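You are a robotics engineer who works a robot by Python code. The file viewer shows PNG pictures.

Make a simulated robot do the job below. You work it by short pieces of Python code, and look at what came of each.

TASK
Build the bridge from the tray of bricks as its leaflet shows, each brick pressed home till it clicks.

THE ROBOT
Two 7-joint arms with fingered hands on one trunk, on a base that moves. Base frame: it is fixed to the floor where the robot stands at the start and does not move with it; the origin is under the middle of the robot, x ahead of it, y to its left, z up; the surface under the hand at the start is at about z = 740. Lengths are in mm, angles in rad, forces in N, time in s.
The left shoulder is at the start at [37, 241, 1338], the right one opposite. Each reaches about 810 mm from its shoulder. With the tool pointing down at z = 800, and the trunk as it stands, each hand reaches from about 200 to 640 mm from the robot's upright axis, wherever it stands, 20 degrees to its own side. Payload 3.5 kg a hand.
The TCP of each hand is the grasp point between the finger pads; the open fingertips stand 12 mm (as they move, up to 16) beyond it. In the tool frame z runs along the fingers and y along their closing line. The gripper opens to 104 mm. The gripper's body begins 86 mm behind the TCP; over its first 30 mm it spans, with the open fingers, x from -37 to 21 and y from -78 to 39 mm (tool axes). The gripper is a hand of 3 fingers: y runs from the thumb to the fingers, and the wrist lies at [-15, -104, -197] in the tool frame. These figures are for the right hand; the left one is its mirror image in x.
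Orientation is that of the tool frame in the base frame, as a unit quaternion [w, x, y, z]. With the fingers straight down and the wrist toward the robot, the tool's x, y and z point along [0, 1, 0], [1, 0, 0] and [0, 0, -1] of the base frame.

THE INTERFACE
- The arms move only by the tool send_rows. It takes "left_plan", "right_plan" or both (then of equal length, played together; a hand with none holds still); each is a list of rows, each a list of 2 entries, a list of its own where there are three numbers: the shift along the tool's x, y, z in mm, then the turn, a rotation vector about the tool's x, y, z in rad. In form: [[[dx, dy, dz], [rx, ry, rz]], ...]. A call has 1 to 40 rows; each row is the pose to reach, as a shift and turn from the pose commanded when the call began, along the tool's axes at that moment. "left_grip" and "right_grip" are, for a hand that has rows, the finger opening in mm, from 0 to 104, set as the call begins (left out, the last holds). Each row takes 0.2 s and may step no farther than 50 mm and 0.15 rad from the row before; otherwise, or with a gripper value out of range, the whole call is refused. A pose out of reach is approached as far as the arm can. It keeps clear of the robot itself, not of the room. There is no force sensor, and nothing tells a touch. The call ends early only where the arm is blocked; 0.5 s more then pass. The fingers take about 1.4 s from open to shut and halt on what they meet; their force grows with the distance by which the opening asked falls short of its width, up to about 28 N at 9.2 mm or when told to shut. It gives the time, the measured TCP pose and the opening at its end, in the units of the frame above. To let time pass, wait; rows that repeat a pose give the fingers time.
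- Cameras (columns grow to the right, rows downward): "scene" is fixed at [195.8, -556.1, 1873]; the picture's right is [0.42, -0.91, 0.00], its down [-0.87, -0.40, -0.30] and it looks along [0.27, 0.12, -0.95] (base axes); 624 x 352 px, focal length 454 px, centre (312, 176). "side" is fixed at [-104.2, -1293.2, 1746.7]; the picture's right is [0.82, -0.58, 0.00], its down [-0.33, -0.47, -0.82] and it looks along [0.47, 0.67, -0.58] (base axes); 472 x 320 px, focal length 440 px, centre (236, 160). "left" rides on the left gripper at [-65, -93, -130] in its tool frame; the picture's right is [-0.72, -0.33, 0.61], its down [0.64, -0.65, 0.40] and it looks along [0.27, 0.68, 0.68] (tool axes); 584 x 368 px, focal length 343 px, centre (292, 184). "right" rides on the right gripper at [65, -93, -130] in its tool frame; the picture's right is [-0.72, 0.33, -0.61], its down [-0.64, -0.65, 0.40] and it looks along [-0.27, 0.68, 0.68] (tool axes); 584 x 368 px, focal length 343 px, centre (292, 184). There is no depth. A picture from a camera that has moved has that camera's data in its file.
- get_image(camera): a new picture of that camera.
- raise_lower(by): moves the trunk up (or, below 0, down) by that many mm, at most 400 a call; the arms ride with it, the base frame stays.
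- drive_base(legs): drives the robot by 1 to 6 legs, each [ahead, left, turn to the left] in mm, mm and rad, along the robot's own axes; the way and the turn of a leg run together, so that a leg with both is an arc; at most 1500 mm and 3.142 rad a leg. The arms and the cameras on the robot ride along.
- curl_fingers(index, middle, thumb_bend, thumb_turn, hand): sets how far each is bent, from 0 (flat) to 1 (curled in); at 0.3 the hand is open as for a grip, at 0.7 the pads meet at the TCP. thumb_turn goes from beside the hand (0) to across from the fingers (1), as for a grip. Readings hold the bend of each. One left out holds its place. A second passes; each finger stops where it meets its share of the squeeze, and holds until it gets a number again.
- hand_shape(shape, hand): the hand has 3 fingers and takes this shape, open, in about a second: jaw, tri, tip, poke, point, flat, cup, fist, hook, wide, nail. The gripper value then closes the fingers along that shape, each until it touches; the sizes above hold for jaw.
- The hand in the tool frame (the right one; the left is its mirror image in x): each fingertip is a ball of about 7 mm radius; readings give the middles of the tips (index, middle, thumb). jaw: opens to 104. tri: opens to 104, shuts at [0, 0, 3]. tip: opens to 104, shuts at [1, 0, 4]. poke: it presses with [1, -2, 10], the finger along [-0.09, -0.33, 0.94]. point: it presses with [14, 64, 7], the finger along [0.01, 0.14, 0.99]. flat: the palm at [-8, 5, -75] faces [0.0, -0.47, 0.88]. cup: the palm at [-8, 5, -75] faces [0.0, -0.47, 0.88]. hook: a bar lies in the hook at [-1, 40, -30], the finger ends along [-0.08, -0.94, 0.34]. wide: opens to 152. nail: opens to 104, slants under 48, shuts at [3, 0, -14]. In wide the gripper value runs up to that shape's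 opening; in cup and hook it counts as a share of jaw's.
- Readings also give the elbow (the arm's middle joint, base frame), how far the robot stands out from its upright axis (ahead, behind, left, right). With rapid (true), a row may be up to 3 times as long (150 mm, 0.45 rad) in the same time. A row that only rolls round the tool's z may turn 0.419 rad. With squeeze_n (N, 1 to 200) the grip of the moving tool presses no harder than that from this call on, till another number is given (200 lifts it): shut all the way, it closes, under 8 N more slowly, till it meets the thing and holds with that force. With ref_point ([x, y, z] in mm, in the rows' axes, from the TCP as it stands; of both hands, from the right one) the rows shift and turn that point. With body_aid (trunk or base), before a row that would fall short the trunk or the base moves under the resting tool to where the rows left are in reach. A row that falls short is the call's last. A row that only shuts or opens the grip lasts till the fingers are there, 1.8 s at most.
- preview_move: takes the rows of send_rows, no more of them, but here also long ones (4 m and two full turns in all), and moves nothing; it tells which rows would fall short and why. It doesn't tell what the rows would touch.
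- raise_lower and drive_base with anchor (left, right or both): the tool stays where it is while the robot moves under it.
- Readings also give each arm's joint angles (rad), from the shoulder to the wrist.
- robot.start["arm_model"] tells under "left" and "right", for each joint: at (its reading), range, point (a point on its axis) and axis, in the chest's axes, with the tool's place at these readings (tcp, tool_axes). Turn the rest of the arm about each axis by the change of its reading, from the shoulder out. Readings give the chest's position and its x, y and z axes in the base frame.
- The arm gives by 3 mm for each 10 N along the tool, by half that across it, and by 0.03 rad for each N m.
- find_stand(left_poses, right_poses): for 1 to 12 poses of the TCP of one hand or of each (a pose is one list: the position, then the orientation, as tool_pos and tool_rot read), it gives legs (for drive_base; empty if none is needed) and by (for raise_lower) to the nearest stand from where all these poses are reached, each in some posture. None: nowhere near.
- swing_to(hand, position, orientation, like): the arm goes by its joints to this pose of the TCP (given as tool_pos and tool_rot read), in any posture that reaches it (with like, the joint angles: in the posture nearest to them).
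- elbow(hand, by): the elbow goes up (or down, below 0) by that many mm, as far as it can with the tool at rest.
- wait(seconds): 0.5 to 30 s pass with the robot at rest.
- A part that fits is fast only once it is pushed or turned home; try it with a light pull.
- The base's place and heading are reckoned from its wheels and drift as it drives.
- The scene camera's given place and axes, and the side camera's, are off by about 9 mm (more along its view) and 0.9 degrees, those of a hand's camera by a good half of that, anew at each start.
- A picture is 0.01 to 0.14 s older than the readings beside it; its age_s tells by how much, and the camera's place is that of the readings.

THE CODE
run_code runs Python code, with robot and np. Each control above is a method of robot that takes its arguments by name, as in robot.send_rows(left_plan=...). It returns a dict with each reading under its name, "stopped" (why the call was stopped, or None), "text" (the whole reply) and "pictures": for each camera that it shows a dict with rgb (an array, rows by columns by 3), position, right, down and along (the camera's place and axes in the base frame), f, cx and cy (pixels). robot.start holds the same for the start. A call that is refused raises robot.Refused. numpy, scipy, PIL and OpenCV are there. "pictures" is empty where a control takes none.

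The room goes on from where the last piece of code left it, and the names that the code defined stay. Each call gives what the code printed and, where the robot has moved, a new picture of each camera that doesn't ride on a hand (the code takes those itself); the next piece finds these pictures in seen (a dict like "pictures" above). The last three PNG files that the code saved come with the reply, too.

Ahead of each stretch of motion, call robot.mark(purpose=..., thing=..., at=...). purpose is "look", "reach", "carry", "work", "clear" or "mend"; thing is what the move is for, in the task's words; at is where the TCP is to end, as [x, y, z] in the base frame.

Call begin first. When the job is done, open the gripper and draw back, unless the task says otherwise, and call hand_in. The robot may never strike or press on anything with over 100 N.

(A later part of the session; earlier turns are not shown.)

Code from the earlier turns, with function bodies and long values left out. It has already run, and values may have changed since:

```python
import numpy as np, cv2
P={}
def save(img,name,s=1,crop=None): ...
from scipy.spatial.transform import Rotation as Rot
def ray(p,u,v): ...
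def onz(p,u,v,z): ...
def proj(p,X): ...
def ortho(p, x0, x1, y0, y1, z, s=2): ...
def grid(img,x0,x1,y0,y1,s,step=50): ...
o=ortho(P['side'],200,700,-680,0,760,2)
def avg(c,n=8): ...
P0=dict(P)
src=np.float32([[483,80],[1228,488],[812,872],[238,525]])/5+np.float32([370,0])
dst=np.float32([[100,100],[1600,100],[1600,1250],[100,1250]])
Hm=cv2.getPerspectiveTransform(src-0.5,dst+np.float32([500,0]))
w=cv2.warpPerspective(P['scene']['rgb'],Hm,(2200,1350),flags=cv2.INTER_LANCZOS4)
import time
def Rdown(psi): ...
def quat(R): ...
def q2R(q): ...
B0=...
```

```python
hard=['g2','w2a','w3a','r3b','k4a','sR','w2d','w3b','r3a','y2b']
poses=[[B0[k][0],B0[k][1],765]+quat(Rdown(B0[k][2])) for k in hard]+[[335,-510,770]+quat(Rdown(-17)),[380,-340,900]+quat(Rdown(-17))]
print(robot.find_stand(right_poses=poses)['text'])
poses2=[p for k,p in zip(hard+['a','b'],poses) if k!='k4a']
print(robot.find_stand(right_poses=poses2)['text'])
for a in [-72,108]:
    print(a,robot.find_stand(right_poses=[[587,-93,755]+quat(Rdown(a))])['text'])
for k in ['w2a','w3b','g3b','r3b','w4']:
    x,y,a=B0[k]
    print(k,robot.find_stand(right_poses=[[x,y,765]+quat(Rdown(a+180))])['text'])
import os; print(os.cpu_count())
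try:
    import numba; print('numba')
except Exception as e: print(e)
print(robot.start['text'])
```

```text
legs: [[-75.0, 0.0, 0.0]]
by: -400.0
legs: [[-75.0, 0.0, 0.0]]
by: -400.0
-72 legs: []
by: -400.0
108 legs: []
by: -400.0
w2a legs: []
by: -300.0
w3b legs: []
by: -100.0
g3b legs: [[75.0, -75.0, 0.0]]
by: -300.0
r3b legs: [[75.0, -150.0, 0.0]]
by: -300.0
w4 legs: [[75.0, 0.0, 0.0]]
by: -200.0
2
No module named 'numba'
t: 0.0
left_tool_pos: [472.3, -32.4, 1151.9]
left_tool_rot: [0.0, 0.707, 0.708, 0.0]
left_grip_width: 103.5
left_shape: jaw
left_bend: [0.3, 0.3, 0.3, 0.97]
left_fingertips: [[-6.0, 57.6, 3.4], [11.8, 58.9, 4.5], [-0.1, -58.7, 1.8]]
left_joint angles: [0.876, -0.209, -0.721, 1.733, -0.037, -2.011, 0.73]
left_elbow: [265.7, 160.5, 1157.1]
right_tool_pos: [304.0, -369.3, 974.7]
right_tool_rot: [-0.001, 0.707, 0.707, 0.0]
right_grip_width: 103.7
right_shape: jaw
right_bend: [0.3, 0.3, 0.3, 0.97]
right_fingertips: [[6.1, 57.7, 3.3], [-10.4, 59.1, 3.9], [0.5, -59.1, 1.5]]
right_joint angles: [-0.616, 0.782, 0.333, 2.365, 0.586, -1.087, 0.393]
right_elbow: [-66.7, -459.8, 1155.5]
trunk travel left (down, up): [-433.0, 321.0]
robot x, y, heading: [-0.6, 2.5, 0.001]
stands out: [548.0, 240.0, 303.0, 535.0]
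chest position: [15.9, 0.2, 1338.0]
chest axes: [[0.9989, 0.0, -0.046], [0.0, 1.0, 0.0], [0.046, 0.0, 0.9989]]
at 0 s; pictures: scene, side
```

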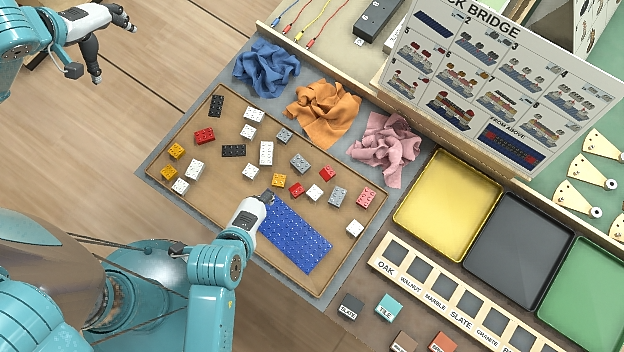

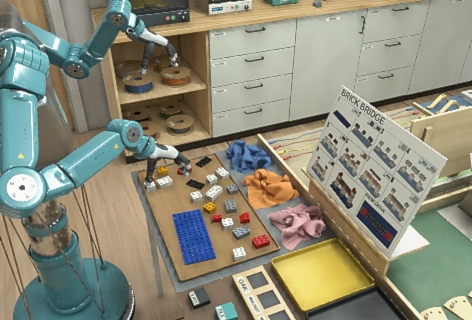

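```python
src=r'''
import numpy as np, cv2
from scipy.spatial.transform import Rotation as Rot
from scipy.spatial import ConvexHull
G=dict(sh=3.4,sr=4.8,si=3.0,gap=0.1,lip=3.4,hole=3.0)
def Rz(a):
    a=np.radians(a); return np.array([[np.cos(a),-np.sin(a),0],[np.sin(a),np.cos(a),0],[0,0,1.]])
def mk(nx,ny,H,x,y,z,th,slope=False): return dict(nx=nx,ny=ny,H=H,slope=slope,R=Rz(th),t=np.array([x,y,z],float))
def yaw(o): return np.degrees(np.arctan2(o['R'][1,0],o['R'][0,0]))
def pj(p,X):
    X=np.asarray(X,float)-p['position']; zz=np.maximum(X@p['along'],5)
    return np.stack([p['cx']+p['f']*(X@p['right'])/zz,p['cy']+p['f']*(X@p['down'])/zz],-1)
def faces(o):
    a=o['nx']*8-G['gap']; b=o['ny']*8-G['gap']; H=o['H']
    if not o['slope']: prof=[(-a,0),(a,0),(a,H),(-a,H)]
    else: prof=[(-a,0),(a,0),(a,G['lip']),(0,H),(-a,H)]
    F=[]
    for i in range(len(prof)):
        (x0,z0),(x1,z1)=prof[i],prof[(i+1)%len(prof)]
        F.append((np.array([[x0,-b,z0],[x1,-b,z1],[x1,b,z1],[x0,b,z0]]),np.array([z1-z0,0,-(x1-x0)])))
    for s in (-1,1): F.append((np.array([[x,s*b,z] for x,z in prof]),np.array([0,s,0])))
    return F
def studs(o):
    xs=(np.arange(o['nx'])-(o['nx']-1)/2)*16; ys=(np.arange(o['ny'])-(o['ny']-1)/2)*16
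    if o['slope']: xs=xs[:1]
    return np.array([[x,y,o['H']] for x in xs for y in ys])
def W(o,X): return np.asarray(X)@o['R'].T+o['t']
def corners(o): return np.unique(np.vstack([f for f,n in faces(o)]),axis=0)
NS=24
ANG=np.arange(NS+1)*2*np.pi/NS; CIR=np.stack([np.cos(ANG),np.sin(ANG),0*ANG],1)
NL=32
def draw(lab,p,o,base,x0,y0,S):
    def I(X): return np.round(((pj(p,W(o,X))-[x0,y0])*S-0.5)*16).astype(np.int32)
    c=(p['position']-o['t'])@o['R']
    for i,(f,n) in enumerate(faces(o)):
        if (c-f[0])@n>0: cv2.fillConvexPoly(lab,I(f),base+i,8,4)
    up=np.array([0,0,G['sh']])
    st=studs(o); uv=(pj(p,W(o,st))-[x0,y0])*S; m=20*S
    ok=(uv[:,0]>-m)&(uv[:,1]>-m)&(uv[:,0]<lab.shape[1]+m)&(uv[:,1]<lab.shape[0]+m)
    for s in st[ok]:
        lo=I(s+CIR*G['sr']); hi=I(s+CIR*G['sr']+up); v=c-s
        for k in range(NS):
            if (CIR[k]+CIR[k+1])@v>0: cv2.fillConvexPoly(lab,np.array([lo[k],lo[k+1],hi[k+1],hi[k]]),base+8+k//3,8,4)
        cv2.fillConvexPoly(lab,hi[:-1],base+16,8,4)
        ih=I(s+CIR*G['si']+up); il=I(s+CIR*G['si']+up-[0,0,G['hole']])
        cv2.fillConvexPoly(lab,ih[:-1],base+17,8,4)
        ar,pp=cv2.intersectConvexConvex(ih[:-1].astype(np.float32),il[:-1].astype(np.float32))
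        if ar>1 and pp is not None: cv2.fillConvexPoly(lab,np.round(pp[:,0]).astype(np.int32),base+18,8,4)
def order(p,objs):
    return sorted(range(len(objs)),key=lambda i:(round((objs[i]['t'][2]+objs[i]['H']*0.0-objs[i].get('z0',0))/5) if objs[i]['nx']<10 else -1e9,-np.linalg.norm(objs[i]['t'][:2]-p['position'][:2])))
def bbox(p,o,m=0):
    uv=pj(p,W(o,np.vstack([corners(o),studs(o)+[0,0,G['sh']]]))); return np.r_[uv.min(0)-m,uv.max(0)+m]
def moved(o,d,c):
    R=Rot.from_rotvec(np.asarray(d[3:6])/20.).as_matrix(); q=dict(o); q['R']=R@o['R']; q['t']=c+R@(o['t']-c)+d[:3]; return q
SIG=dict(right=1.15,left=0.55,scene=0.55,side=0.8)
def fit(p,tg,others=(),dof=(0,1,5),mask=None,it=6,S=3,sig0=0,roi=None,dbg=None,prior=None,hp=3.5):
    """tg: list of objects moved as one body. dof: of x,y,z,rx,ry,rz"""
    if isinstance(tg,dict): tg=[tg]
    img=p['rgb'].astype(np.float32); h,w=img.shape[:2]
    bb=np.array([bbox(p,o,10+2*sig0) for o in tg]); bb=np.r_[bb[:,:2].min(0),bb[:,2:].max(0)]
    if roi is not None: bb=np.r_[np.maximum(bb[:2],roi[:2]),np.minimum(bb[2:],roi[2:])]
    x0,y0,x1,y1=int(max(bb[0],0)),int(max(bb[1],0)),int(min(bb[2],w)),int(min(bb[3],h))
    if x1-x0<12 or y1-y0<12: return None
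    oth=[o for o in others if (lambda b:b[0]<x1 and b[2]>x0 and b[1]<y1 and b[3]>y0)(bbox(p,o)) and ((o['t']-p['position'])@p['along']>40)]
    n=len(tg); c=np.mean([o['t']+o['R'][:,2]*o['H'] for o in tg],0)
    od=order(p,tg+oth); sz=(x1-x0,y1-y0)
    def labs(T):
        lab=np.zeros((sz[1]*S,sz[0]*S),np.int32); A=T+oth
        for i in od: draw(lab,p,A[i],(i+1)*NL,x0,y0,S)
        return lab
    I0=img[y0:y1,x0:x1]; M=np.ones(sz[::-1],np.float32) if mask is None else (1-mask[y0:y1,x0:x1].astype(np.float32))
    px=np.linalg.norm(c-p['position'])/p['f']; sg=SIG[p['cam']]; tot=np.zeros(6)
    def GB(a,s): return cv2.GaussianBlur(a,(0,0),s) if s>0.05 else a
    for k in range(it+1):
        ex=sig0*max(0,1-k/max(it-3,1)); hs=hp+1.5*ex
        M1=GB(M,ex)+1e-4; M2=GB(M,hs)+1e-4
        def band(a):
            if a.ndim==3: a=a*M[...,None]; return GB(a,ex)/M1[...,None]-GB(a,hs)/M2[...,None]
            a=a*M; return GB(a,ex)/M1-GB(a,hs)/M2
        def dn(a): return GB(cv2.resize(a,sz,interpolation=cv2.INTER_AREA),sg)
        lab=labs(tg); own=dn(((lab>=NL)&(lab<(n+1)*NL)).astype(np.float32))>0.3
        rr=int(3+ex); w0=cv2.dilate(own.astype(np.uint8),cv2.getStructuringElement(cv2.MORPH_ELLIPSE,(2*rr+1,)*2))*M
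        sel=w0>0
        if (own*M).sum()<60: return None
        U=[u for u in np.nonzero(np.bincount(lab.ravel()))[0] if u>0]
        A=np.stack([band(dn((lab==u).astype(np.float32)))[sel] for u in U],1).astype(float); Y=band(I0)[sel].astype(float)
        wt=np.ones(len(Y))
        for j in range(3):
            Aw=A*wt[:,None]; col=np.linalg.solve(Aw.T@A+0.02*np.eye(len(U)),Aw.T@Y); r=Y-A@col
            e=np.linalg.norm(r,axis=1); s=max(np.median(e)*3.5,12); wt=1/(1+(e/s)**2)
        lut=np.zeros(((len(tg)+len(oth)+1)*NL,3),np.float32); lut[U]=col
        if k==it: break
        J=[]
        for d in dof:
            v=np.zeros(6); v[d]=px*0.6*(1 if d<3 or n>1 or tg[0]['nx']<10 else 0.3)
            a=dn(lut[labs([moved(o,v,c) for o in tg])]-lut[labs([moved(o,-v,c) for o in tg])])
            J.append(band(a)[sel]/(2*v[d]))
        J=np.stack(J,-1).astype(float)
        Aw=A*wt[:,None]; K=np.linalg.solve(Aw.T@A+0.02*np.eye(len(U)),Aw.T@J.reshape(len(A),-1)); J=J-(A@K).reshape(J.shape)
        Hs=np.einsum('n,nci,ncj->ij',wt,J,J); g=np.einsum('n,nci,nc->i',wt,J,r)
        var=(wt*e**2).sum()/wt.sum()/3*12
        Pm=np.zeros(len(dof)) if prior is None else var/np.array(prior,float)**2
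        dl=np.linalg.solve(Hs+np.diag(Pm)+1e-6*np.trace(Hs)*np.eye(len(dof)),g-Pm*tot[list(dof)])*1.15
        dl*=min(1,(2+ex)*px/(np.abs(dl).max()+1e-9))
        v=np.zeros(6); v[list(dof)]=dl; tot+=v; tg=[moved(o,v,c) for o in tg]; c=c+v[:3]
    q=1-(r**2).sum()/(Y**2).sum()
    out=dict(objs=tg,o=tg[0],q=q,npx=int((own*M).sum()),d=tot,cost=float(np.log1p((e/25)**2).mean()))
    if it>0: out['sd']=np.sqrt(np.diag(np.linalg.inv(Hs+np.diag(Pm)+1e-9*np.eye(len(dof))))*var); out['last']=np.abs(dl).max()
    if dbg is not None:
        a=np.clip(band(I0)+128,0,255)*(0.5+0.5*sel[...,None]); b=np.clip(band(dn(lut[lab]))+128,0,255)
        dbg.append(np.hstack([I0,a,b]).astype(np.uint8))
    return out
def overlay(p,objs,s=4,crop=None,col=(0,255,0),img=None,st=True):
    h,w=p['rgb'].shape[:2]; x0,y0,x1,y1=crop if crop is not None else (0,0,w,h)
    if img is None: img=cv2.resize(p['rgb'][y0:y1,x0:x1],None,fx=s,fy=s,interpolation=cv2.INTER_CUBIC)
    for o in objs:
        if (o['t']-p['position'])@p['along']<40: continue
        I=lambda X:np.round(((pj(p,W(o,X))-[x0,y0])*s-0.5)*16).astype(np.int32)
        c=(p['position']-o['t'])@o['R']
        for f,n in faces(o):
            if (c-f[0])@n>0: cv2.polylines(img,[I(f)],True,col,1,cv2.LINE_AA,4)
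        if st:
            for q in studs(o): cv2.polylines(img,[I(q+CIR*G['sr']+[0,0,G['sh']])],True,col,1,cv2.LINE_AA,4)
    return img
'''
open('vis.py','w').write(src); exec(src)
for c in P0: P0[c]['cam']=c
ZT=742.
NX=dict(g3=3,g2=2,w2=2,w3=3,w4=4,r3=3,y2=2,k4=4,sR=2,sL=2)
O={}
for k,(x,y,a) in B0.items():
    O[k]=mk(NX[k[:2]],2,6.4 if k[0]=='k' else 19.2,x,y,ZT,a+90 if k!='sR' else 159,k[0]=='s')
O['pl']=mk(14,6,6.4,361,-414,ZT,73)
t0=time.time()
p=P0['scene']
sm=np.zeros((352,624),np.uint8); cv2.fillPoly(sm,[np.array([[258,186],[277,190],[275,203],[268,207],[268,218],[258,232],[256,250],[220,240],[243,197]])],1)
Os={}
for k in O:
    r=fit(p,O[k],[O[j] for j in O if j!=k],mask=sm,sig0=1.5,it=7)
    Os[k]=r['o']; print(k,r['o']['t'].round(1),round(yaw(r['o']),1),round(r['q'],2),r['sd'].round(2))
print(time.time()-t0)
save(overlay(p,Os.values(),5,(135,80,400,300),st=False),'a.png')
save(overlay(P0['right'],Os.values(),3,(0,0,380,368)),'b.png')
```

```text
g3a [ 531.6 -368.9  742. ] 68.6 0.57 [0.24 0.29 0.29]
g3b [ 491.8 -492.5  742. ] -1.3 0.68 [0.22 0.24 0.25]
g2 [ 586.2 -297.   742. ] 79.6 0.55 [0.33 0.36 0.51]
w2a [ 555.3 -206.2  742. ] -2.3 0.82 [0.21 0.25 0.3 ]
w2b [ 459.9 -261.1  742. ] 82.8 0.84 [0.19 0.22 0.28]
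w2c [ 476.  -435.6  742. ] 73.0 0.83 [0.2  0.24 0.32]
w2d [ 434.  -565.4  742. ] 73.3 0.74 [0.26 0.22 0.34]
w2e [ 349.1 -116.3  742. ] 80.8 0.75 [0.27 0.32 0.33]
w3a [ 606.4 -196.9  742. ] 92.2 0.75 [0.23 0.25 0.27]
w3b [ 403.7 -127.2  742. ] 1.4 0.8 [0.19 0.19 0.22]
w4 [ 521.1 -277.   742. ] 22.4 0.82 [0.16 0.16 0.14]
r3a [ 497.7 -103.   742. ] 134.7 0.54 [0.35 0.37 0.36]
r3b [ 519.4 -559.7  742. ] -9.3 0.65 [0.2  0.21 0.23]
y2a [428.7 -57.7 742. ] 75.1 0.63 [0.28 0.32 0.37]
y2b [369.8 -69.6 742. ] 72.8 0.66 [0.41 0.37 0.47]
y2c [ 468.8 -338.6  742. ] 102.7 0.61 [0.27 0.34 0.45]
k4a [589.4 -89.  742. ] 17.2 0.49 [0.4  0.35 0.31]
k4b [ 496.  -192.6  742. ] 116.7 0.61 [0.27 0.34 0.25]
sR [ 540.1 -442.5  742. ] 151.0 0.69 [0.33 0.29 0.43]
sL [ 465.6 -388.6  742. ] 59.2 0.69 [0.32 0.3  0.47]
pl [ 361.8 -413.2  742. ] 72.6 0.22 [0.19 0.29 0.05]
16.30121111869812
at 0 s; pictures: a.png, b.png
```

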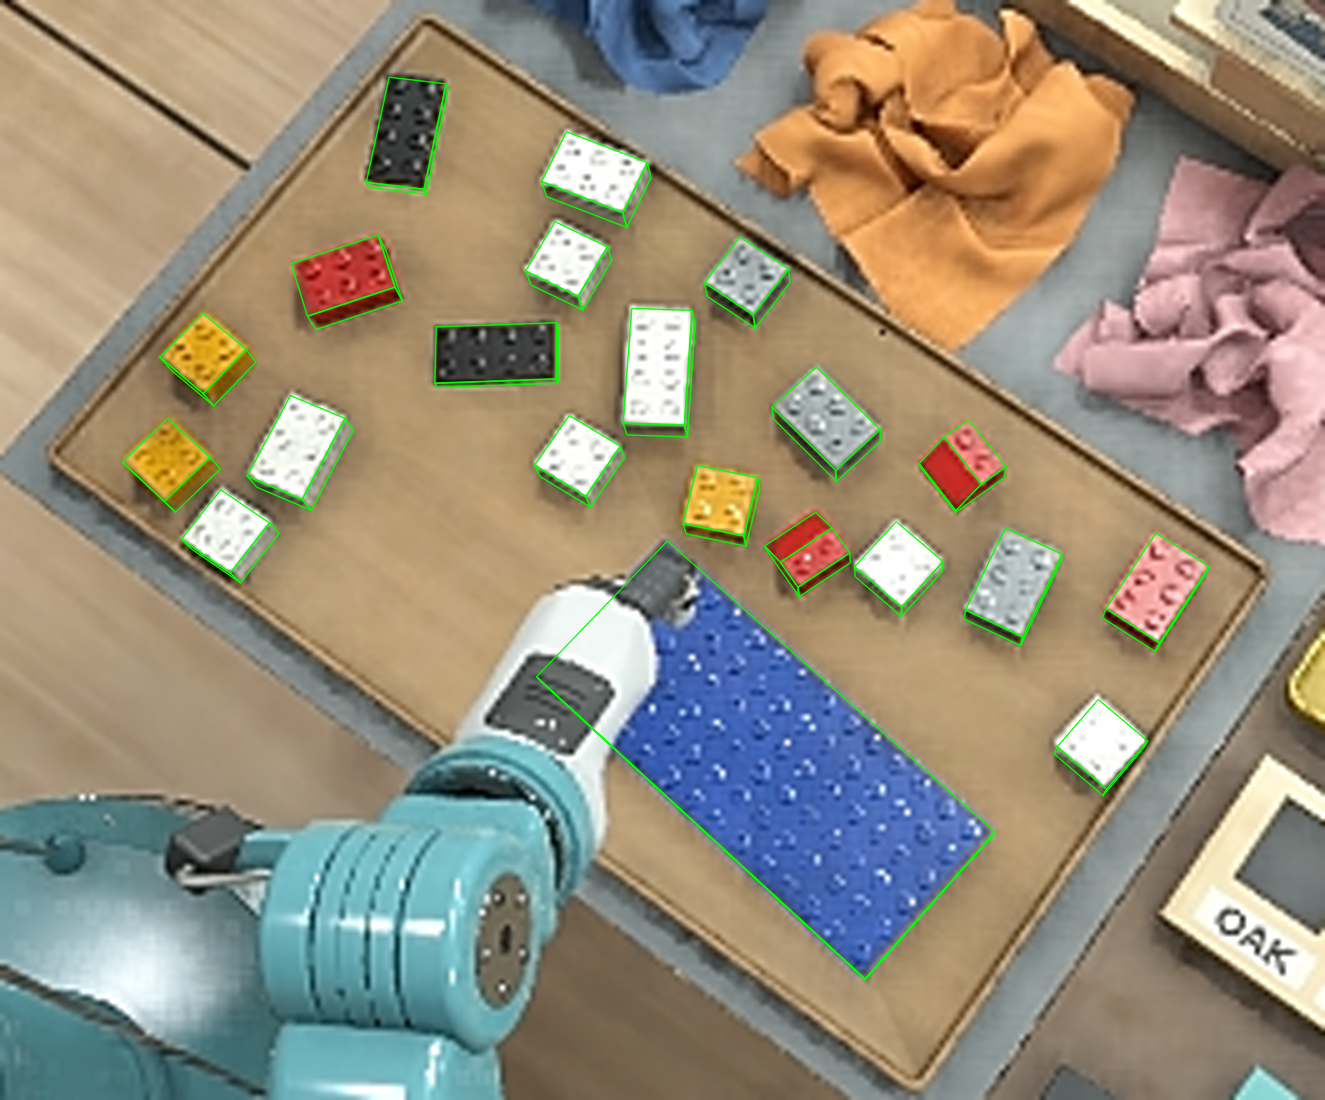

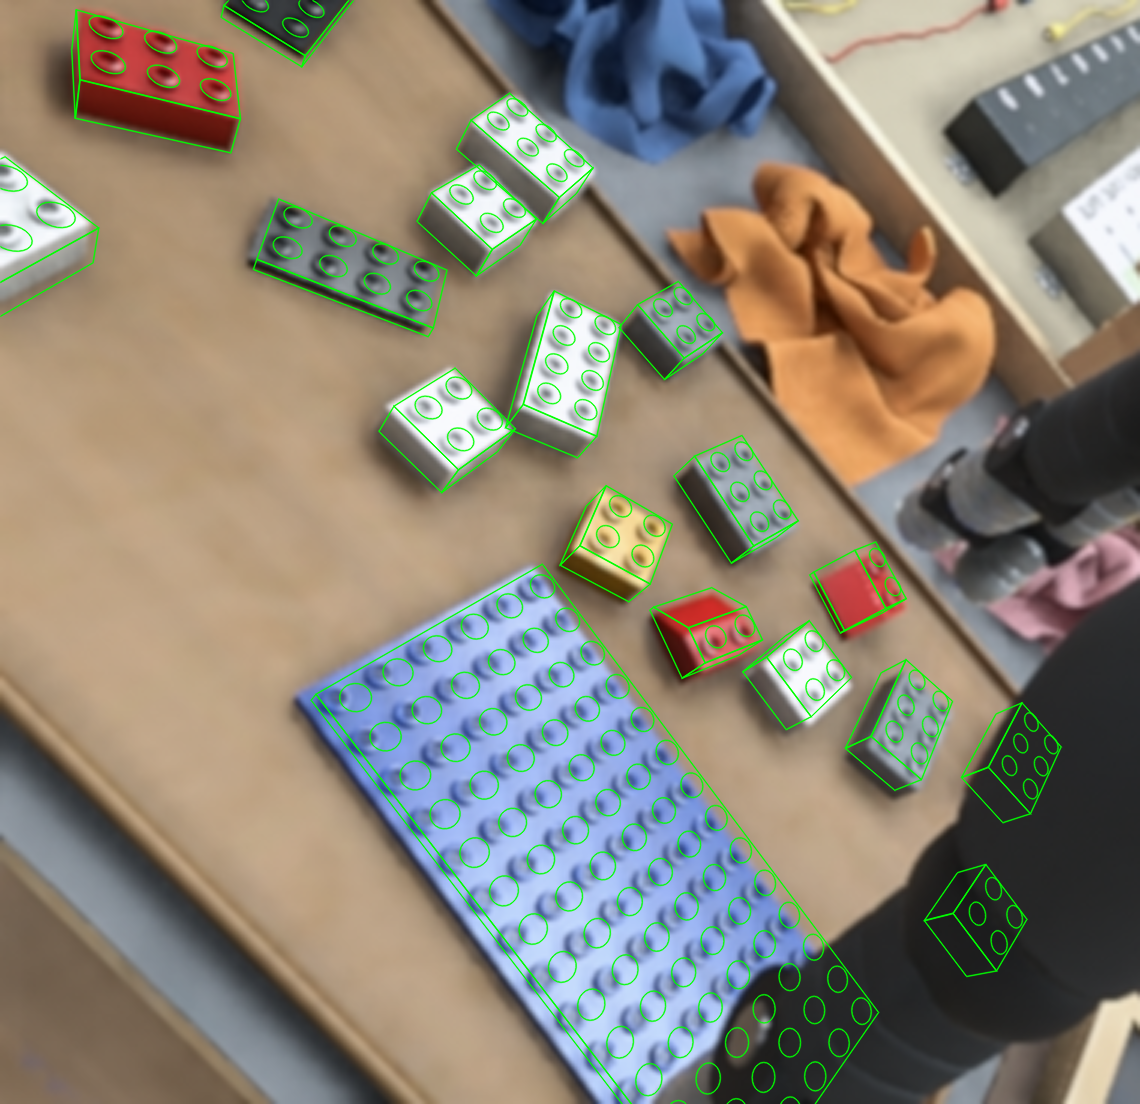

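```python
def polymask(pts,s=1):
    m=np.zeros((368,584),np.uint8)
    for q in pts: cv2.fillPoly(m,[np.round(np.array(q)/s).astype(np.int32)],1)
    return m
m104=polymask([[[420,736],[470,680],[485,640],[540,625],[600,580],[630,530],[650,470],[690,430],[630,405],[588,345],[615,290],[690,255],[780,205],[820,185],[1168,250],[1168,736]]],2)
p=P0['right']; Or={}; dbg=[]
for k in ['r3a','k4b','w2a','w3a','w2b','w4','g2','g3a','y2c','sL','sR','w2c','g3b','pl']:
    o=dict(Os[k])
    if k=='pl': o['t']=o['t']+[-4.5,1,0]
    r=fit(p,o,[Os[j] for j in O if j!=k],mask=m104,sig0=1.5,it=8,dof=(0,1,5) if k!='pl' else (0,1,2,3,4,5),dbg=dbg)
    Or[k]=r['o']; print(k,r['o']['t'].round(1),round(yaw(r['o']),1),round(r['q'],2),r['sd'].round(2),r['o']['R'][2].round(3))
save(overlay(p,Or.values(),3,(0,0,380,368)),'b.png')
def stack(ims):
    w=max(i.shape[1] for i in ims); return np.vstack([np.pad(i,((0,0),(0,w-i.shape[1]),(0,0))) for i in ims])
save(stack([dbg[0],dbg[1],dbg[7],dbg[-1]]),'a.png',2.5)
def scan(p,o,others,key,vals,mask=None):
    res=[]
    for v in vals:
        oo=dict(o)
        if key=='H': oo['t']=o['t']+o['R'][:,2]*(o['H']-v); oo['H']=v
        else: old=G[key]; G[key]=v
        r=fit(p,oo,others,mask=mask,it=3,dof=(0,1,2,5),S=4)
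        if key!='H': G[key]=old
        res.append((v,round(float(r['q']),3),round(r['o']['t'][2]+r['o']['H'],1)))
    return res
for k,key,vals in [('r3a','H',[17,18,19.2,20.5]),('k4b','H',[3,4,5,6.4,8]),('pl','H',[2,3,4,5,6.4]),('r3a','sh',[2,2.7,3.4,4.5]),('pl','sh',[2,2.7,3.4,4.5]),('pl','sr',[4.2,4.5,4.8,5.1]),('r3a','si',[2.4,2.8,3.2,3.6])]:
    print(k,key,scan(p,Or[k],[],key,vals,m104))
```

```text
r3a [ 498.5 -102.7  742. ] 133.1 0.67 [0.06 0.06 0.06] [0. 0. 1.]
k4b [ 494.6 -190.4  742. ] 116.6 0.79 [0.05 0.06 0.05] [0. 0. 1.]
w2a [ 554.6 -206.5  742. ] -3.4 0.89 [0.07 0.06 0.09] [0. 0. 1.]
w3a [ 605.9 -197.9  742. ] 91.1 0.85 [0.12 0.08 0.11] [0. 0. 1.]
w2b [ 457.8 -260.   742. ] 82.3 0.86 [0.06 0.06 0.08] [0. 0. 1.]
w4 [ 519.1 -276.4  742. ] 21.9 0.86 [0.08 0.05 0.05] [0. 0. 1.]
g2 [ 584.  -298.9  742. ] 77.7 0.71 [0.17 0.15 0.23] [0. 0. 1.]
g3a [ 528.2 -370.4  742. ] 67.8 0.74 [0.1  0.1  0.11] [0. 0. 1.]
y2c [ 465.2 -337.8  742. ] 101.5 0.87 [0.06 0.06 0.09] [0. 0. 1.]
sL [ 461.4 -389.3  742. ] 58.9 0.82 [0.09 0.09 0.13] [0. 0. 1.]
sR [ 536.9 -446.2  742. ] 151.6 0.7 [0.12 0.14 0.17] [0. 0. 1.]
w2c [ 471.8 -436.4  742. ] 72.0 0.86 [0.09 0.08 0.11] [0. 0. 1.]
g3b [ 486.3 -493.7  742. ] -2.6 0.8 [0.09 0.08 0.1 ] [0. 0. 1.]
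pl [ 354.5 -409.2  747.1] 71.6 0.79 [0.04 0.03 0.09 0.02 0.02 0.01] [-0.007 -0.004  1.   ]
r3a H [(17, 0.643, np.float64(761.8)), (18, 0.666, np.float64(760.1)), (19.2, 0.681, np.float64(759.3)), (20.5, 0.656, np.float64(758.7))]
k4b H [(3, 0.722, np.float64(747.4)), (4, 0.766, np.float64(751.4)), (5, 0.789, np.float64(751.0)), (6.4, 0.79, np.float64(747.5)), (8, 0.759, np.float64(747.1))]
pl H [(2, 0.774, np.float64(752.2)), (3, 0.772, np.float64(752.4)), (4, 0.775, np.float64(752.9)), (5, 0.783, np.float64(753.1)), (6.4, 0.794, np.float64(753.2))]
r3a sh [(2, 0.622, np.float64(761.0)), (2.7, 0.657, np.float64(760.5)), (3.4, 0.681, np.float64(759.3)), (4.5, 0.685, np.float64(757.8))]
pl sh [(2, 0.769, np.float64(754.0)), (2.7, 0.783, np.float64(753.7)), (3.4, 0.794, np.float64(753.2)), (4.5, 0.808, np.float64(752.6))]
pl sr [(4.2, 0.826, np.float64(752.8)), (4.5, 0.816, np.float64(753.4)), (4.8, 0.794, np.float64(753.2)), (5.1, 0.764, np.float64(753.6))]
r3a si [(2.4, 0.677, np.float64(760.5)), (2.8, 0.685, np.float64(759.8)), (3.2, 0.674, np.float64(759.1)), (3.6, 0.657, np.float64(759.6))]
at 0 s; pictures: b.png, a.png
```

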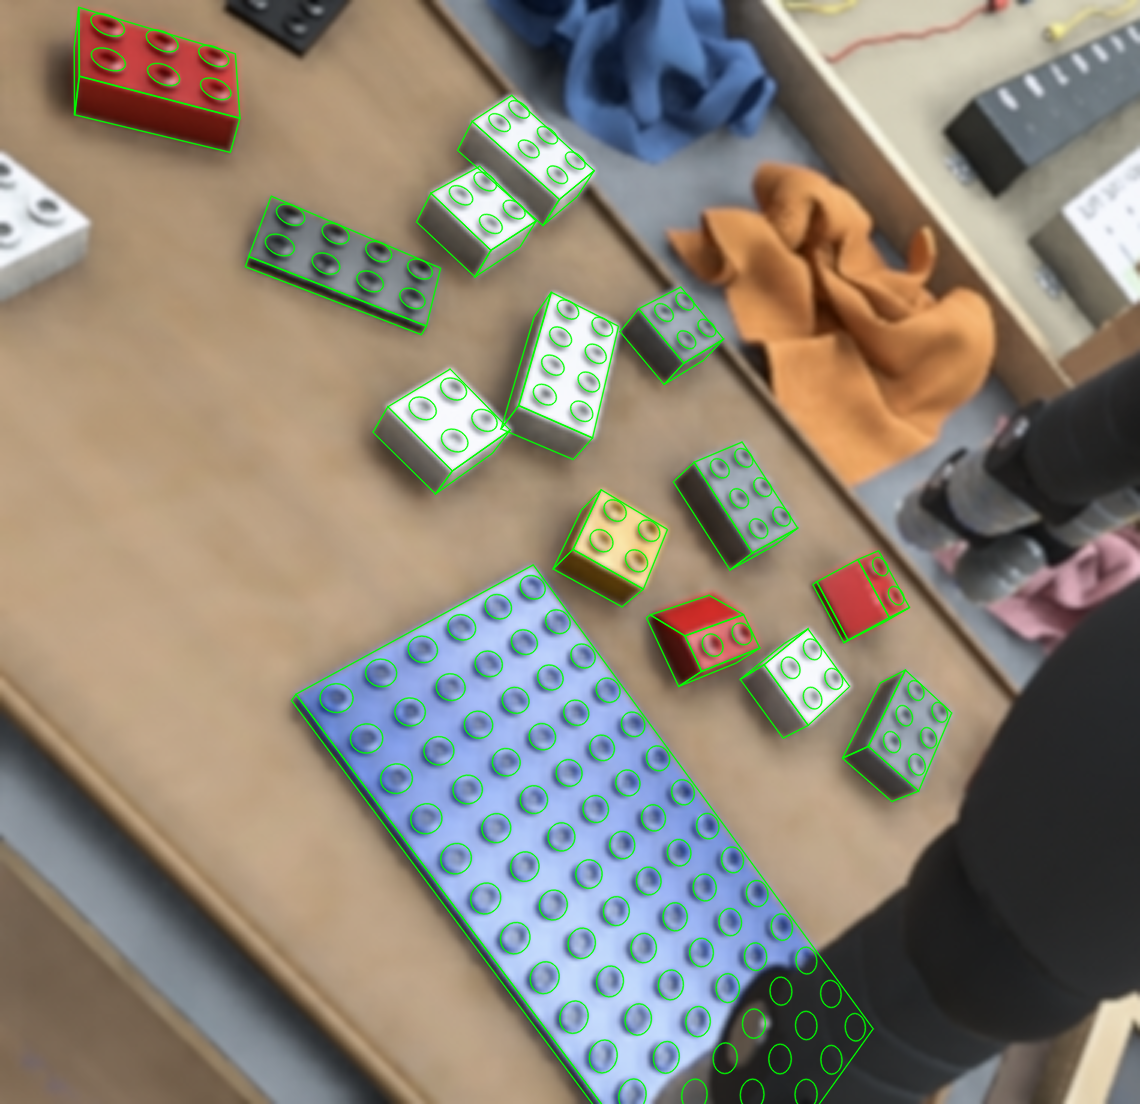

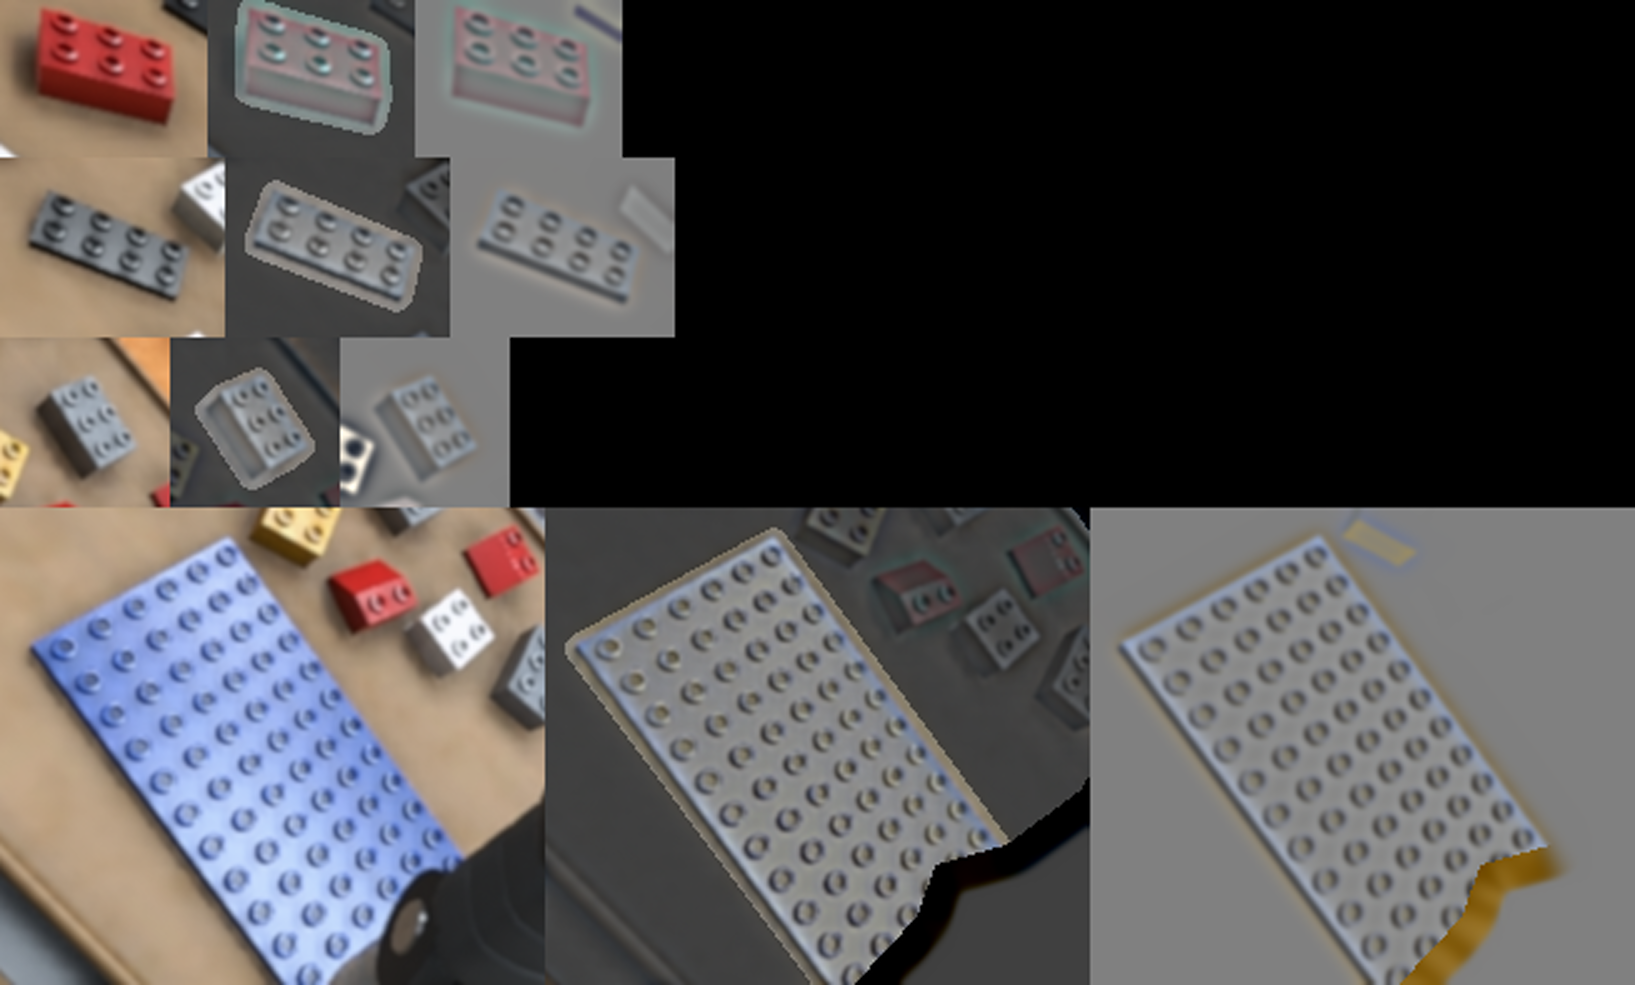

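```python
G.update(sh=4.5,sr=4.5,si=2.9,hole=4.0)
from scipy.optimize import least_squares
def keyp(o):
    if o['nx']>10: return studs(o)[::5]
    return corners(o)
OBS=[]   # (view, key, local pts, uv, weight)
def addobs(vi,k,r,p,w,pts=None,mask=None):
    X=keyp(r['o']) if pts is None else pts; uv=pj(p,W(r['o'],X)); h,ww=p['rgb'].shape[:2]
    ok=(uv[:,0]>0)&(uv[:,0]<ww)&(uv[:,1]>0)&(uv[:,1]<h)
    if mask is not None: ok[ok]&=mask[uv[ok,1].astype(int),uv[ok,0].astype(int)]==0
    OBS.append((vi,k,X[ok],uv[ok],w))
V=[P0['scene'],P0['side'],P0['left'],P0['right']]
for k in Os:
    r=fit(V[0],Os[k],[Os[j] for j in O if j!=k],mask=sm,it=3); Os[k]=r['o']; addobs(0,k,r,V[0],0.7)
for k in Or:
    r=fit(V[3],Or[k],[Or[j] for j in Or if j!=k],mask=m104,it=3,dof=(0,1,5) if k!='pl' else (0,1,2,3,4,5)); Or[k]=r['o']; addobs(3,k,r,V[3],1 if k!='pl' else 2,mask=m104)
def shift_to(p,o,uv):
    q=dict(o); c=o['t']+[0,0,o['H']]; q['t']=o['t']+onz(p,uv[0],uv[1],c[2])-c; return q
Ol={}
for k,uv in dict(k4a=(465.5,238),r3a=(522,283.5),w3a=(524,179),w2a=(562,201)).items():
    Ol[k]=shift_to(V[2],Os[k],uv)
for k in Ol:
    r=fit(V[2],Ol[k],[Ol[j] for j in Ol if j!=k],sig0=1.5,it=8); Ol[k]=r['o']; addobs(2,k,r,V[2],1); print(k,r['o']['t'].round(1),round(yaw(r['o']),1),round(r['q'],2))
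save(overlay(V[2],Ol.values(),5,(410,130,584,368)),'a.png')
img=overlay(V[3],[],5,(270,120,400,230))
st=robot.start; Rt=q2R(st['right_tool_rot'])
for f in st['right_fingertips']:
    X=np.array(st['right_tool_pos'])+Rt@np.array(f); uv=pj(V[3],X); rr=7*343/np.linalg.norm(X-V[3]['position']); print(uv,rr)
    cv2.circle(img,tuple(((uv-[270,120])*5).astype(int)),int(rr*5),(0,255,0),1)
save(img,'b.png',1.5)
```

```text
k4a [592.  -94.9 742. ] 16.0 0.47
r3a [ 496.5 -110.2  742. ] 132.8 0.49
w3a [ 605.4 -207.6  742. ] 91.7 0.65
w2a [ 552.9 -215.8  742. ] -3.2 0.68
[309.65513089 173.32405037] 11.47426134981627
[328.24503545 189.47952501] 11.121483529452838
[232.88740242 376.37472181] 16.03943865025693
at 0 s; pictures: a.png, b.png
```

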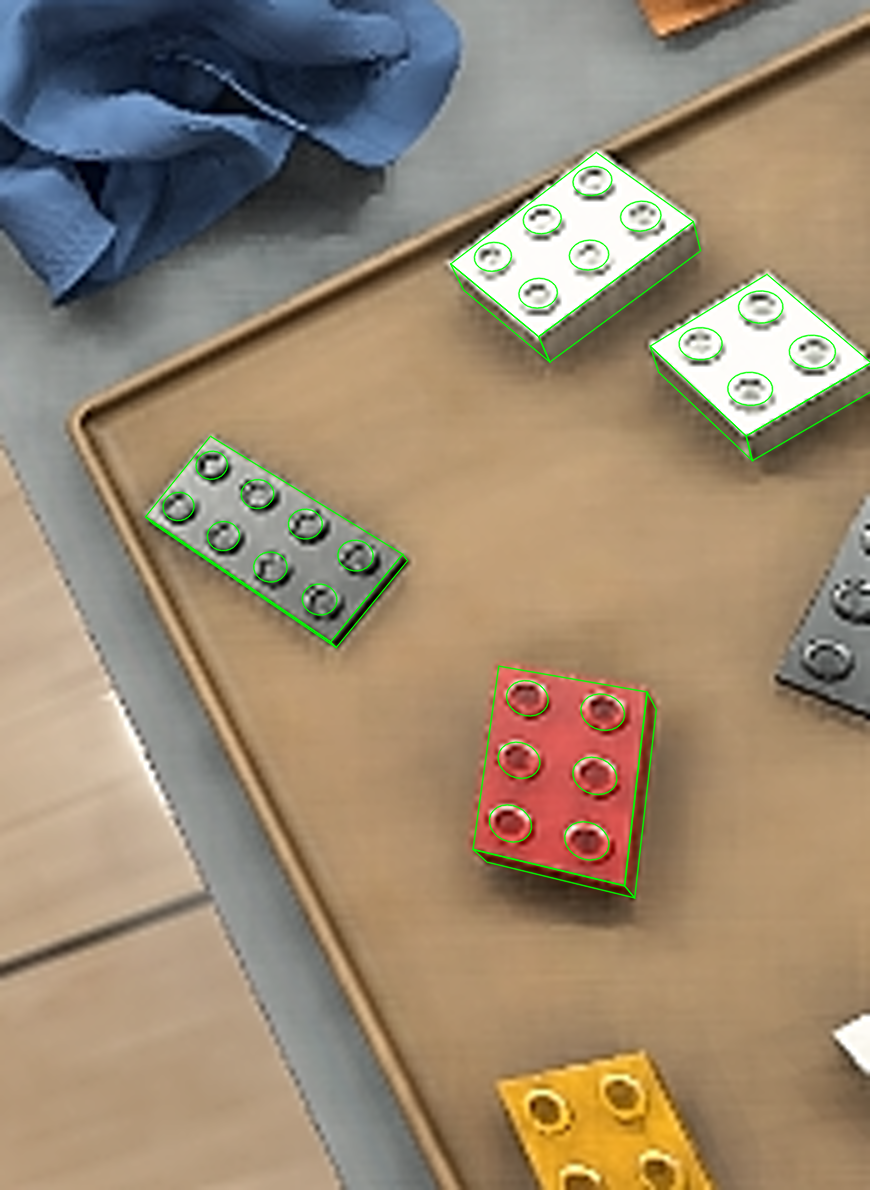

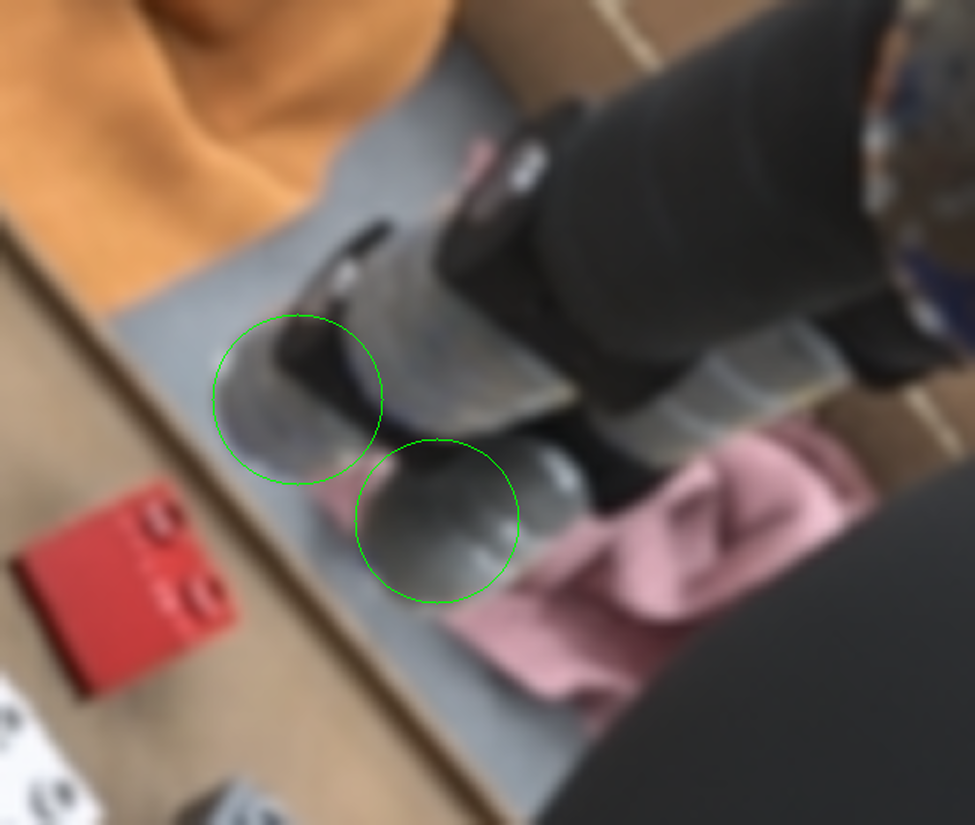

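```python
def camfix(p,d):
    Rc=np.stack([p['right'],p['down'],p['along']],1); u,_,vt=np.linalg.svd(Rc); Rc=u@vt
    q=dict(p); q['position']=p['position']+Rc@d[:3]; R2=Rc@Rot.from_rotvec(np.asarray(d[3:6])/1000).as_matrix()
    q['right'],q['down'],q['along']=R2.T; return q
TIPS=[(3,np.array(st['right_tool_pos'])+Rt@np.array(st['right_fingertips'][0]),np.array([309.9,172.4])),(3,np.array(st['right_tool_pos'])+Rt@np.array(st['right_fingertips'][1]),np.array([328.9,190.]))]
CAMS=['scene','side','left','right']
def BA(V,OBS,O0,vn=(0.3,1.5),show=True):
    keys=sorted({o[1] for o in OBS}); nv=len(V)
    x0=np.r_[np.zeros(24),ZT,6.4,np.concatenate([[O0[k]['t'][0],O0[k]['t'][1],yaw(O0[k])] for k in keys]),np.zeros(6*nv)]
    def un(x):
        C={c:x[6*i:6*i+6] for i,c in enumerate(CAMS)}; OO={}
        for i,k in enumerate(keys):
            o=dict(O0[k]); a=x[26+3*i:29+3*i]; o['t']=np.array([a[0],a[1],x[24]+(x[25]-6.4 if k=='pl' else 0)]); o['R']=Rz(a[2]); OO[k]=o
        dv=x[26+3*len(keys):].reshape(nv,6)
        return C,OO,dv,[camfix(v,C[v['cam']]+dv[i]) for i,v in enumerate(V)]
    def f(x,parts=False):
        C,OO,dv,VV=un(x); r=[]
        for vi,k,X,uv,w in OBS: r.append(((pj(VV[vi],W(OO[k],X))-uv)*w/0.6).ravel())
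        if parts: return r
        for vi,X,uv in TIPS: r.append((pj(VV[vi],X)-uv)/1.5)
        for c in CAMS: r.append(C[c]/(np.array([6,6,10,9,9,9]) if c in CAMS[:2] else np.array([3,3,4,5,5,5])))
        r.append((dv/np.repeat(vn,3)).ravel()); r.append([(x[25]-6.4)/0.7])
        return np.concatenate(r)
    s=least_squares(f,x0,loss='soft_l1'); C,OO,dv,VV=un(s.x); sd=np.sqrt(np.diag(np.linalg.inv(s.jac.T@s.jac)))
    if show:
        for i,c in enumerate(CAMS): print(c,C[c].round(1),sd[6*i:6*i+6].round(1))
        print('zt',s.x[24:26].round(2),sd[24:26].round(2)); r=f(s.x,True)
        for vi in range(nv):
            rr=[a*0.6/o[4] for a,o in zip(r,OBS) if o[0]==vi]
            if rr: print(vi,V[vi]['cam'],round(np.sqrt(np.mean(np.concatenate(rr)**2)),2),dv[vi].round(2))
    return C,OO,s.x[24],VV
C,OO,zt,VV=BA(V,OBS,Os)
for k in OO: print(k,OO[k]['t'].round(1),round(yaw(OO[k]),1))
from scipy.spatial.transform import Slerp
CMD={h:(np.array(st[h+'_tool_pos'],float),q2R(st[h+'_tool_rot'])) for h in ['left','right']}
def torows(h,poses):
    p0,R0=CMD[h]
    return [[(R0.T@(p-p0)).round(3).tolist(),Rot.from_matrix(R0.T@R).as_rotvec().round(5).tolist()] for p,R in poses]
def line(h,p1,R1,n=None,step=40,rs=0.13):
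    p0,R0=CMD[h]; p1=np.array(p1,float); w=Rot.from_matrix(R0.T@R1).as_rotvec()
    if n is None: n=int(max(1,np.ceil(np.linalg.norm(p1-p0)/step),np.ceil(np.linalg.norm(w)/rs)))
    return [(p0+(p1-p0)*s,R0@Rot.from_rotvec(w*s).as_matrix()) for s in np.arange(1,n+1)/n]
for tgt in [([330,260,1130],0),([380,260,1150],10)]:
    print(robot.preview_move(left_plan=torows('left',line('left',tgt[0],Rdown(tgt[1]),8)),right_plan=torows('right',line('right',[440,-370,900],Rdown(-22),8)))['text'])
```

```text
scene [-3.3  2.1 -6.9 -1.1  0.4 20. ] [5.3 5.1 3.7 4.6 4.8 5.5]
side [ 0.  0. -0.  0. -0.  0.] [ 6.  6. 10.  9.  9.  9.]
left [-1.5  2.6  7.5 -4.1 -4.9  2. ] [2.6 3.  4.  5.6 5.3 4.4]
right [ 0.7  1.1  1.5  4.5 -3.5  4.9] [1.  1.1 3.6 3.9 3.6 4. ]
zt [743.62   6.9 ] [2.46 0.7 ]
0 scene 0.21 [-0.01  0.01 -0.01 -0.03  0.01  0.23]
2 left 0.26 [-0.01  0.02  0.02 -0.29 -0.32  0.17]
3 right 0.12 [ 0.01  0.01  0.01  0.31 -0.26  0.32]
g2 [ 583.6 -297.5  743.6] 77.8
g3a [ 527.4 -368.5  743.6] 67.5
g3b [ 485.1 -490.6  743.6] -2.9
k4a [593.  -86.4 743.6] 16.1
k4b [ 494.9 -189.5  743.6] 116.4
pl [ 356.4 -408.1  744.1] 71.6
r3a [ 498.9 -101.8  743.6] 133.0
r3b [ 511.4 -559.4  743.6] -10.4
sL [ 460.9 -387.3  743.6] 58.6
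sR [ 535.6 -443.4  743.6] 151.1
w2a [ 554.5 -205.5  743.6] -3.2
w2b [ 457.8 -258.9  743.6] 82.0
w2c [ 471.  -434.   743.6] 71.6
w2d [ 425.6 -563.5  743.6] 72.0
w2e [ 349.6 -110.5  743.6] 79.9
w3a [ 606.1 -197.1  743.6] 91.7
w3b [ 404.2 -122.6  743.6] 0.3
w4 [ 518.8 -275.3  743.6] 21.8
y2a [430.8 -53.4 743.6] 73.4
y2b [371.3 -63.9 743.6] 70.8
y2c [ 464.9 -336.3  743.6] 101.6
left hand would fall short: row 6, 7, 8 (row 6: joint 4 at its end (1 is at the shoulder); short by 11.0 mm and 0.0 rad; the last pose is in reach with the trunk moved by 150.0 mm; with body_aid the robot looks for a place from which the rows are in reach)
left fingertips at the last pose, as now bent (base frame): [[388.0, 254.0, 1127.0], [389.0, 271.0, 1126.0], [271.0, 260.0, 1128.0]]
right fingertips at the last pose, as now bent (base frame): [[496.0, -386.0, 897.0], [491.0, -402.0, 896.0], [386.0, -348.0, 898.0]]
every row is in reach
left fingertips at the last pose, as now bent (base frame): [[438.0, 264.0, 1147.0], [436.0, 281.0, 1146.0], [321.0, 250.0, 1148.0]]
right fingertips at the last pose, as now bent (base frame): [[496.0, -386.0, 897.0], [491.0, -402.0, 896.0], [386.0, -348.0, 898.0]]
at 0 s; pictures: scene, side
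```

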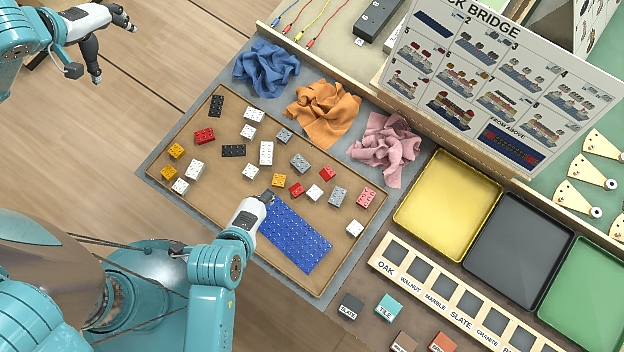

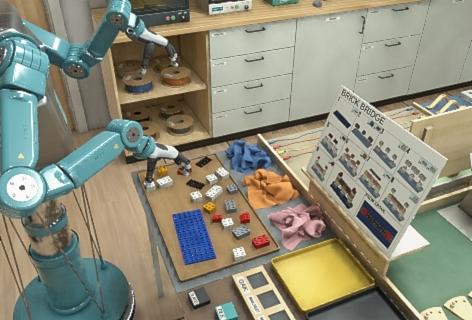

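```python
LOG=[]; S={}
def upd(r):
    S.clear(); S.update(r); S['p']=np.array(r['right_tool_pos'],float); S['R']=q2R(r['right_tool_rot']); LOG.append({k:v for k,v in S.items() if k!='pictures'})
def psi_of(R): return np.degrees(np.arctan2(R[1,1],R[0,1]))
def rep(tag=''):
    p0,R0=CMD['right']
    print(tag,'t',S['t'],'stop',S['stopped'],'p',S['p'],'err',(S['p']-p0).round(1),'rot err(mrad)',(Rot.from_matrix(S['R']@R0.T).as_rotvec()*1000).round(1),'psi',round(psi_of(S['R']),2),'w',S['right_grip_width'],'tips',S['right_fingertips'])
def go(poses,grip=None,left=None,show=True,**kw):
    a=dict(right_plan=torows('right',poses)); a.update(kw)
    if grip is not None: a['right_grip']=float(grip)
    if left is not None: a['left_plan']=torows('left',left)
    r=robot.send_rows(**a); upd(r); CMD['right']=poses[-1]
    if left is not None: CMD['left']=left[-1]
    if show: rep()
    if r['stopped']: print(r['text'])
    return r
def sync():
    for h in ['left','right']: CMD[h]=(np.array(S[h+'_tool_pos'],float),q2R(S[h+'_tool_rot']))
def shot(n=6):
    p=avg('right',n); p['cam']='right'; p['tp']=S['p'].copy(); p['tR']=S['R'].copy(); p['tips']=np.array(S['right_fingertips']); p['w']=S['right_grip_width']; return p
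robot.mark(purpose='reach',thing='grey 2x3 brick',at=[430,-365,880])
r=go(line('right',[430,-365,880],Rdown(-22.5),8),grip=46,left=line('left',[450,230,1130],Rdown(10),8))
print(r['text'])
p1=shot()
r=robot.raise_lower(by=-250,anchor='right'); upd(r); print(r['text']); rep()
p2=shot()
save(overlay(camfix(p1,C['right']),OO.values(),2),'a.png'); save(overlay(camfix(p2,C['right']),OO.values(),2),'b.png')
```

```text
t 3.2 stop None p [ 430.4 -363.7  881.1] err [0.4 1.3 1.1] rot err(mrad) [-0.6  4.4  5.7] psi -22.18 w 44.5 tips [[6.0, 30.4, 3.6], [-10.8, 29.7, 2.9], [0.4, -31.0, 2.8]]
t: 3.2
left_tool_pos: [450.1, 231.9, 1128.9]
left_tool_rot: [0.002, 0.643, 0.766, -0.001]
left_grip_width: 103.5
left_shape: jaw
left_bend: [0.3, 0.3, 0.3, 0.97]
left_fingertips: [[-6.0, 57.6, 3.4], [11.8, 58.9, 4.5], [-0.1, -58.7, 1.8]]
left_joint angles: [1.398, 0.993, -1.363, 2.231, 0.855, -1.536, 1.377]
left_elbow: [221.7, 478.3, 1302.9]
right_tool_pos: [430.4, -363.7, 881.1]
right_tool_rot: [-0.001, 0.83, 0.558, -0.002]
right_grip_width: 44.5
right_shape: jaw
right_bend: [0.53, 0.53, 0.53, 1.0]
right_fingertips: [[6.0, 30.4, 3.6], [-10.8, 29.7, 2.9], [0.4, -31.0, 2.8]]
right_joint angles: [-0.003, 0.478, -0.084, 1.806, 0.112, -1.159, 0.625]
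right_elbow: [51.2, -376.4, 1067.4]
left joints allow a turn about the tool's z of: [4.014, -1.745]
right joints allow a turn about the tool's z of: [2.967, -3.491]
trunk travel left (down, up): [-433.0, 321.0]
robot x, y, heading: [-0.6, 2.5, 0.001]
stands out: [523.0, 240.0, 543.0, 443.0]
chest position: [17.4, 0.6, 1339.2]
chest axes: [[0.999, -0.0001, -0.0455], [0.0001, 1.0, 0.0], [0.0455, 0.0, 0.999]]
t: 7.6
left_tool_pos: [450.2, 228.6, 880.1]
left_tool_rot: [0.002, 0.643, 0.766, -0.001]
left_grip_width: 103.5
left_shape: jaw
left_bend: [0.3, 0.3, 0.3, 0.97]
left_fingertips: [[-6.0, 57.6, 3.4], [11.8, 58.9, 4.5], [-0.1, -58.7, 1.8]]
left_joint angles: [1.07, 0.935, -0.777, 2.499, 0.749, -1.881, 1.285]
left_elbow: [265.0, 468.7, 967.0]
right_tool_pos: [429.3, -365.0, 880.3]
right_tool_rot: [0.001, 0.832, 0.555, 0.001]
right_grip_width: 45.1
right_shape: jaw
right_bend: [0.52, 0.53, 0.53, 1.0]
right_fingertips: [[6.0, 30.4, 3.6], [-10.8, 29.7, 2.9], [0.4, -31.0, 2.8]]
right_joint angles: [0.403, 0.756, 0.19, 2.484, 0.593, -2.012, 0.74]
right_elbow: [166.2, -450.6, 874.2]
trunk travel left (down, up): [-183.0, 571.0]
robot x, y, heading: [-0.6, 2.5, 0.001]
stands out: [524.0, 240.0, 544.0, 528.0]
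chest position: [86.0, 0.7, 1089.3]
chest axes: [[0.9709, 0.0, -0.2393], [0.0, 1.0, 0.0], [0.2393, 0.0, 0.9709]]
 t 7.6 stop None p [ 429.3 -365.   880.3] err [-0.7  0.   0.3] rot err(mrad) [-0.6 -2.8 -1.5] psi -22.59 w 45.1 tips [[6.0, 30.4, 3.6], [-10.8, 29.7, 2.9], [0.4, -31.0, 2.8]]
at 8 s; pictures: scene, side, a.png, b.png
```

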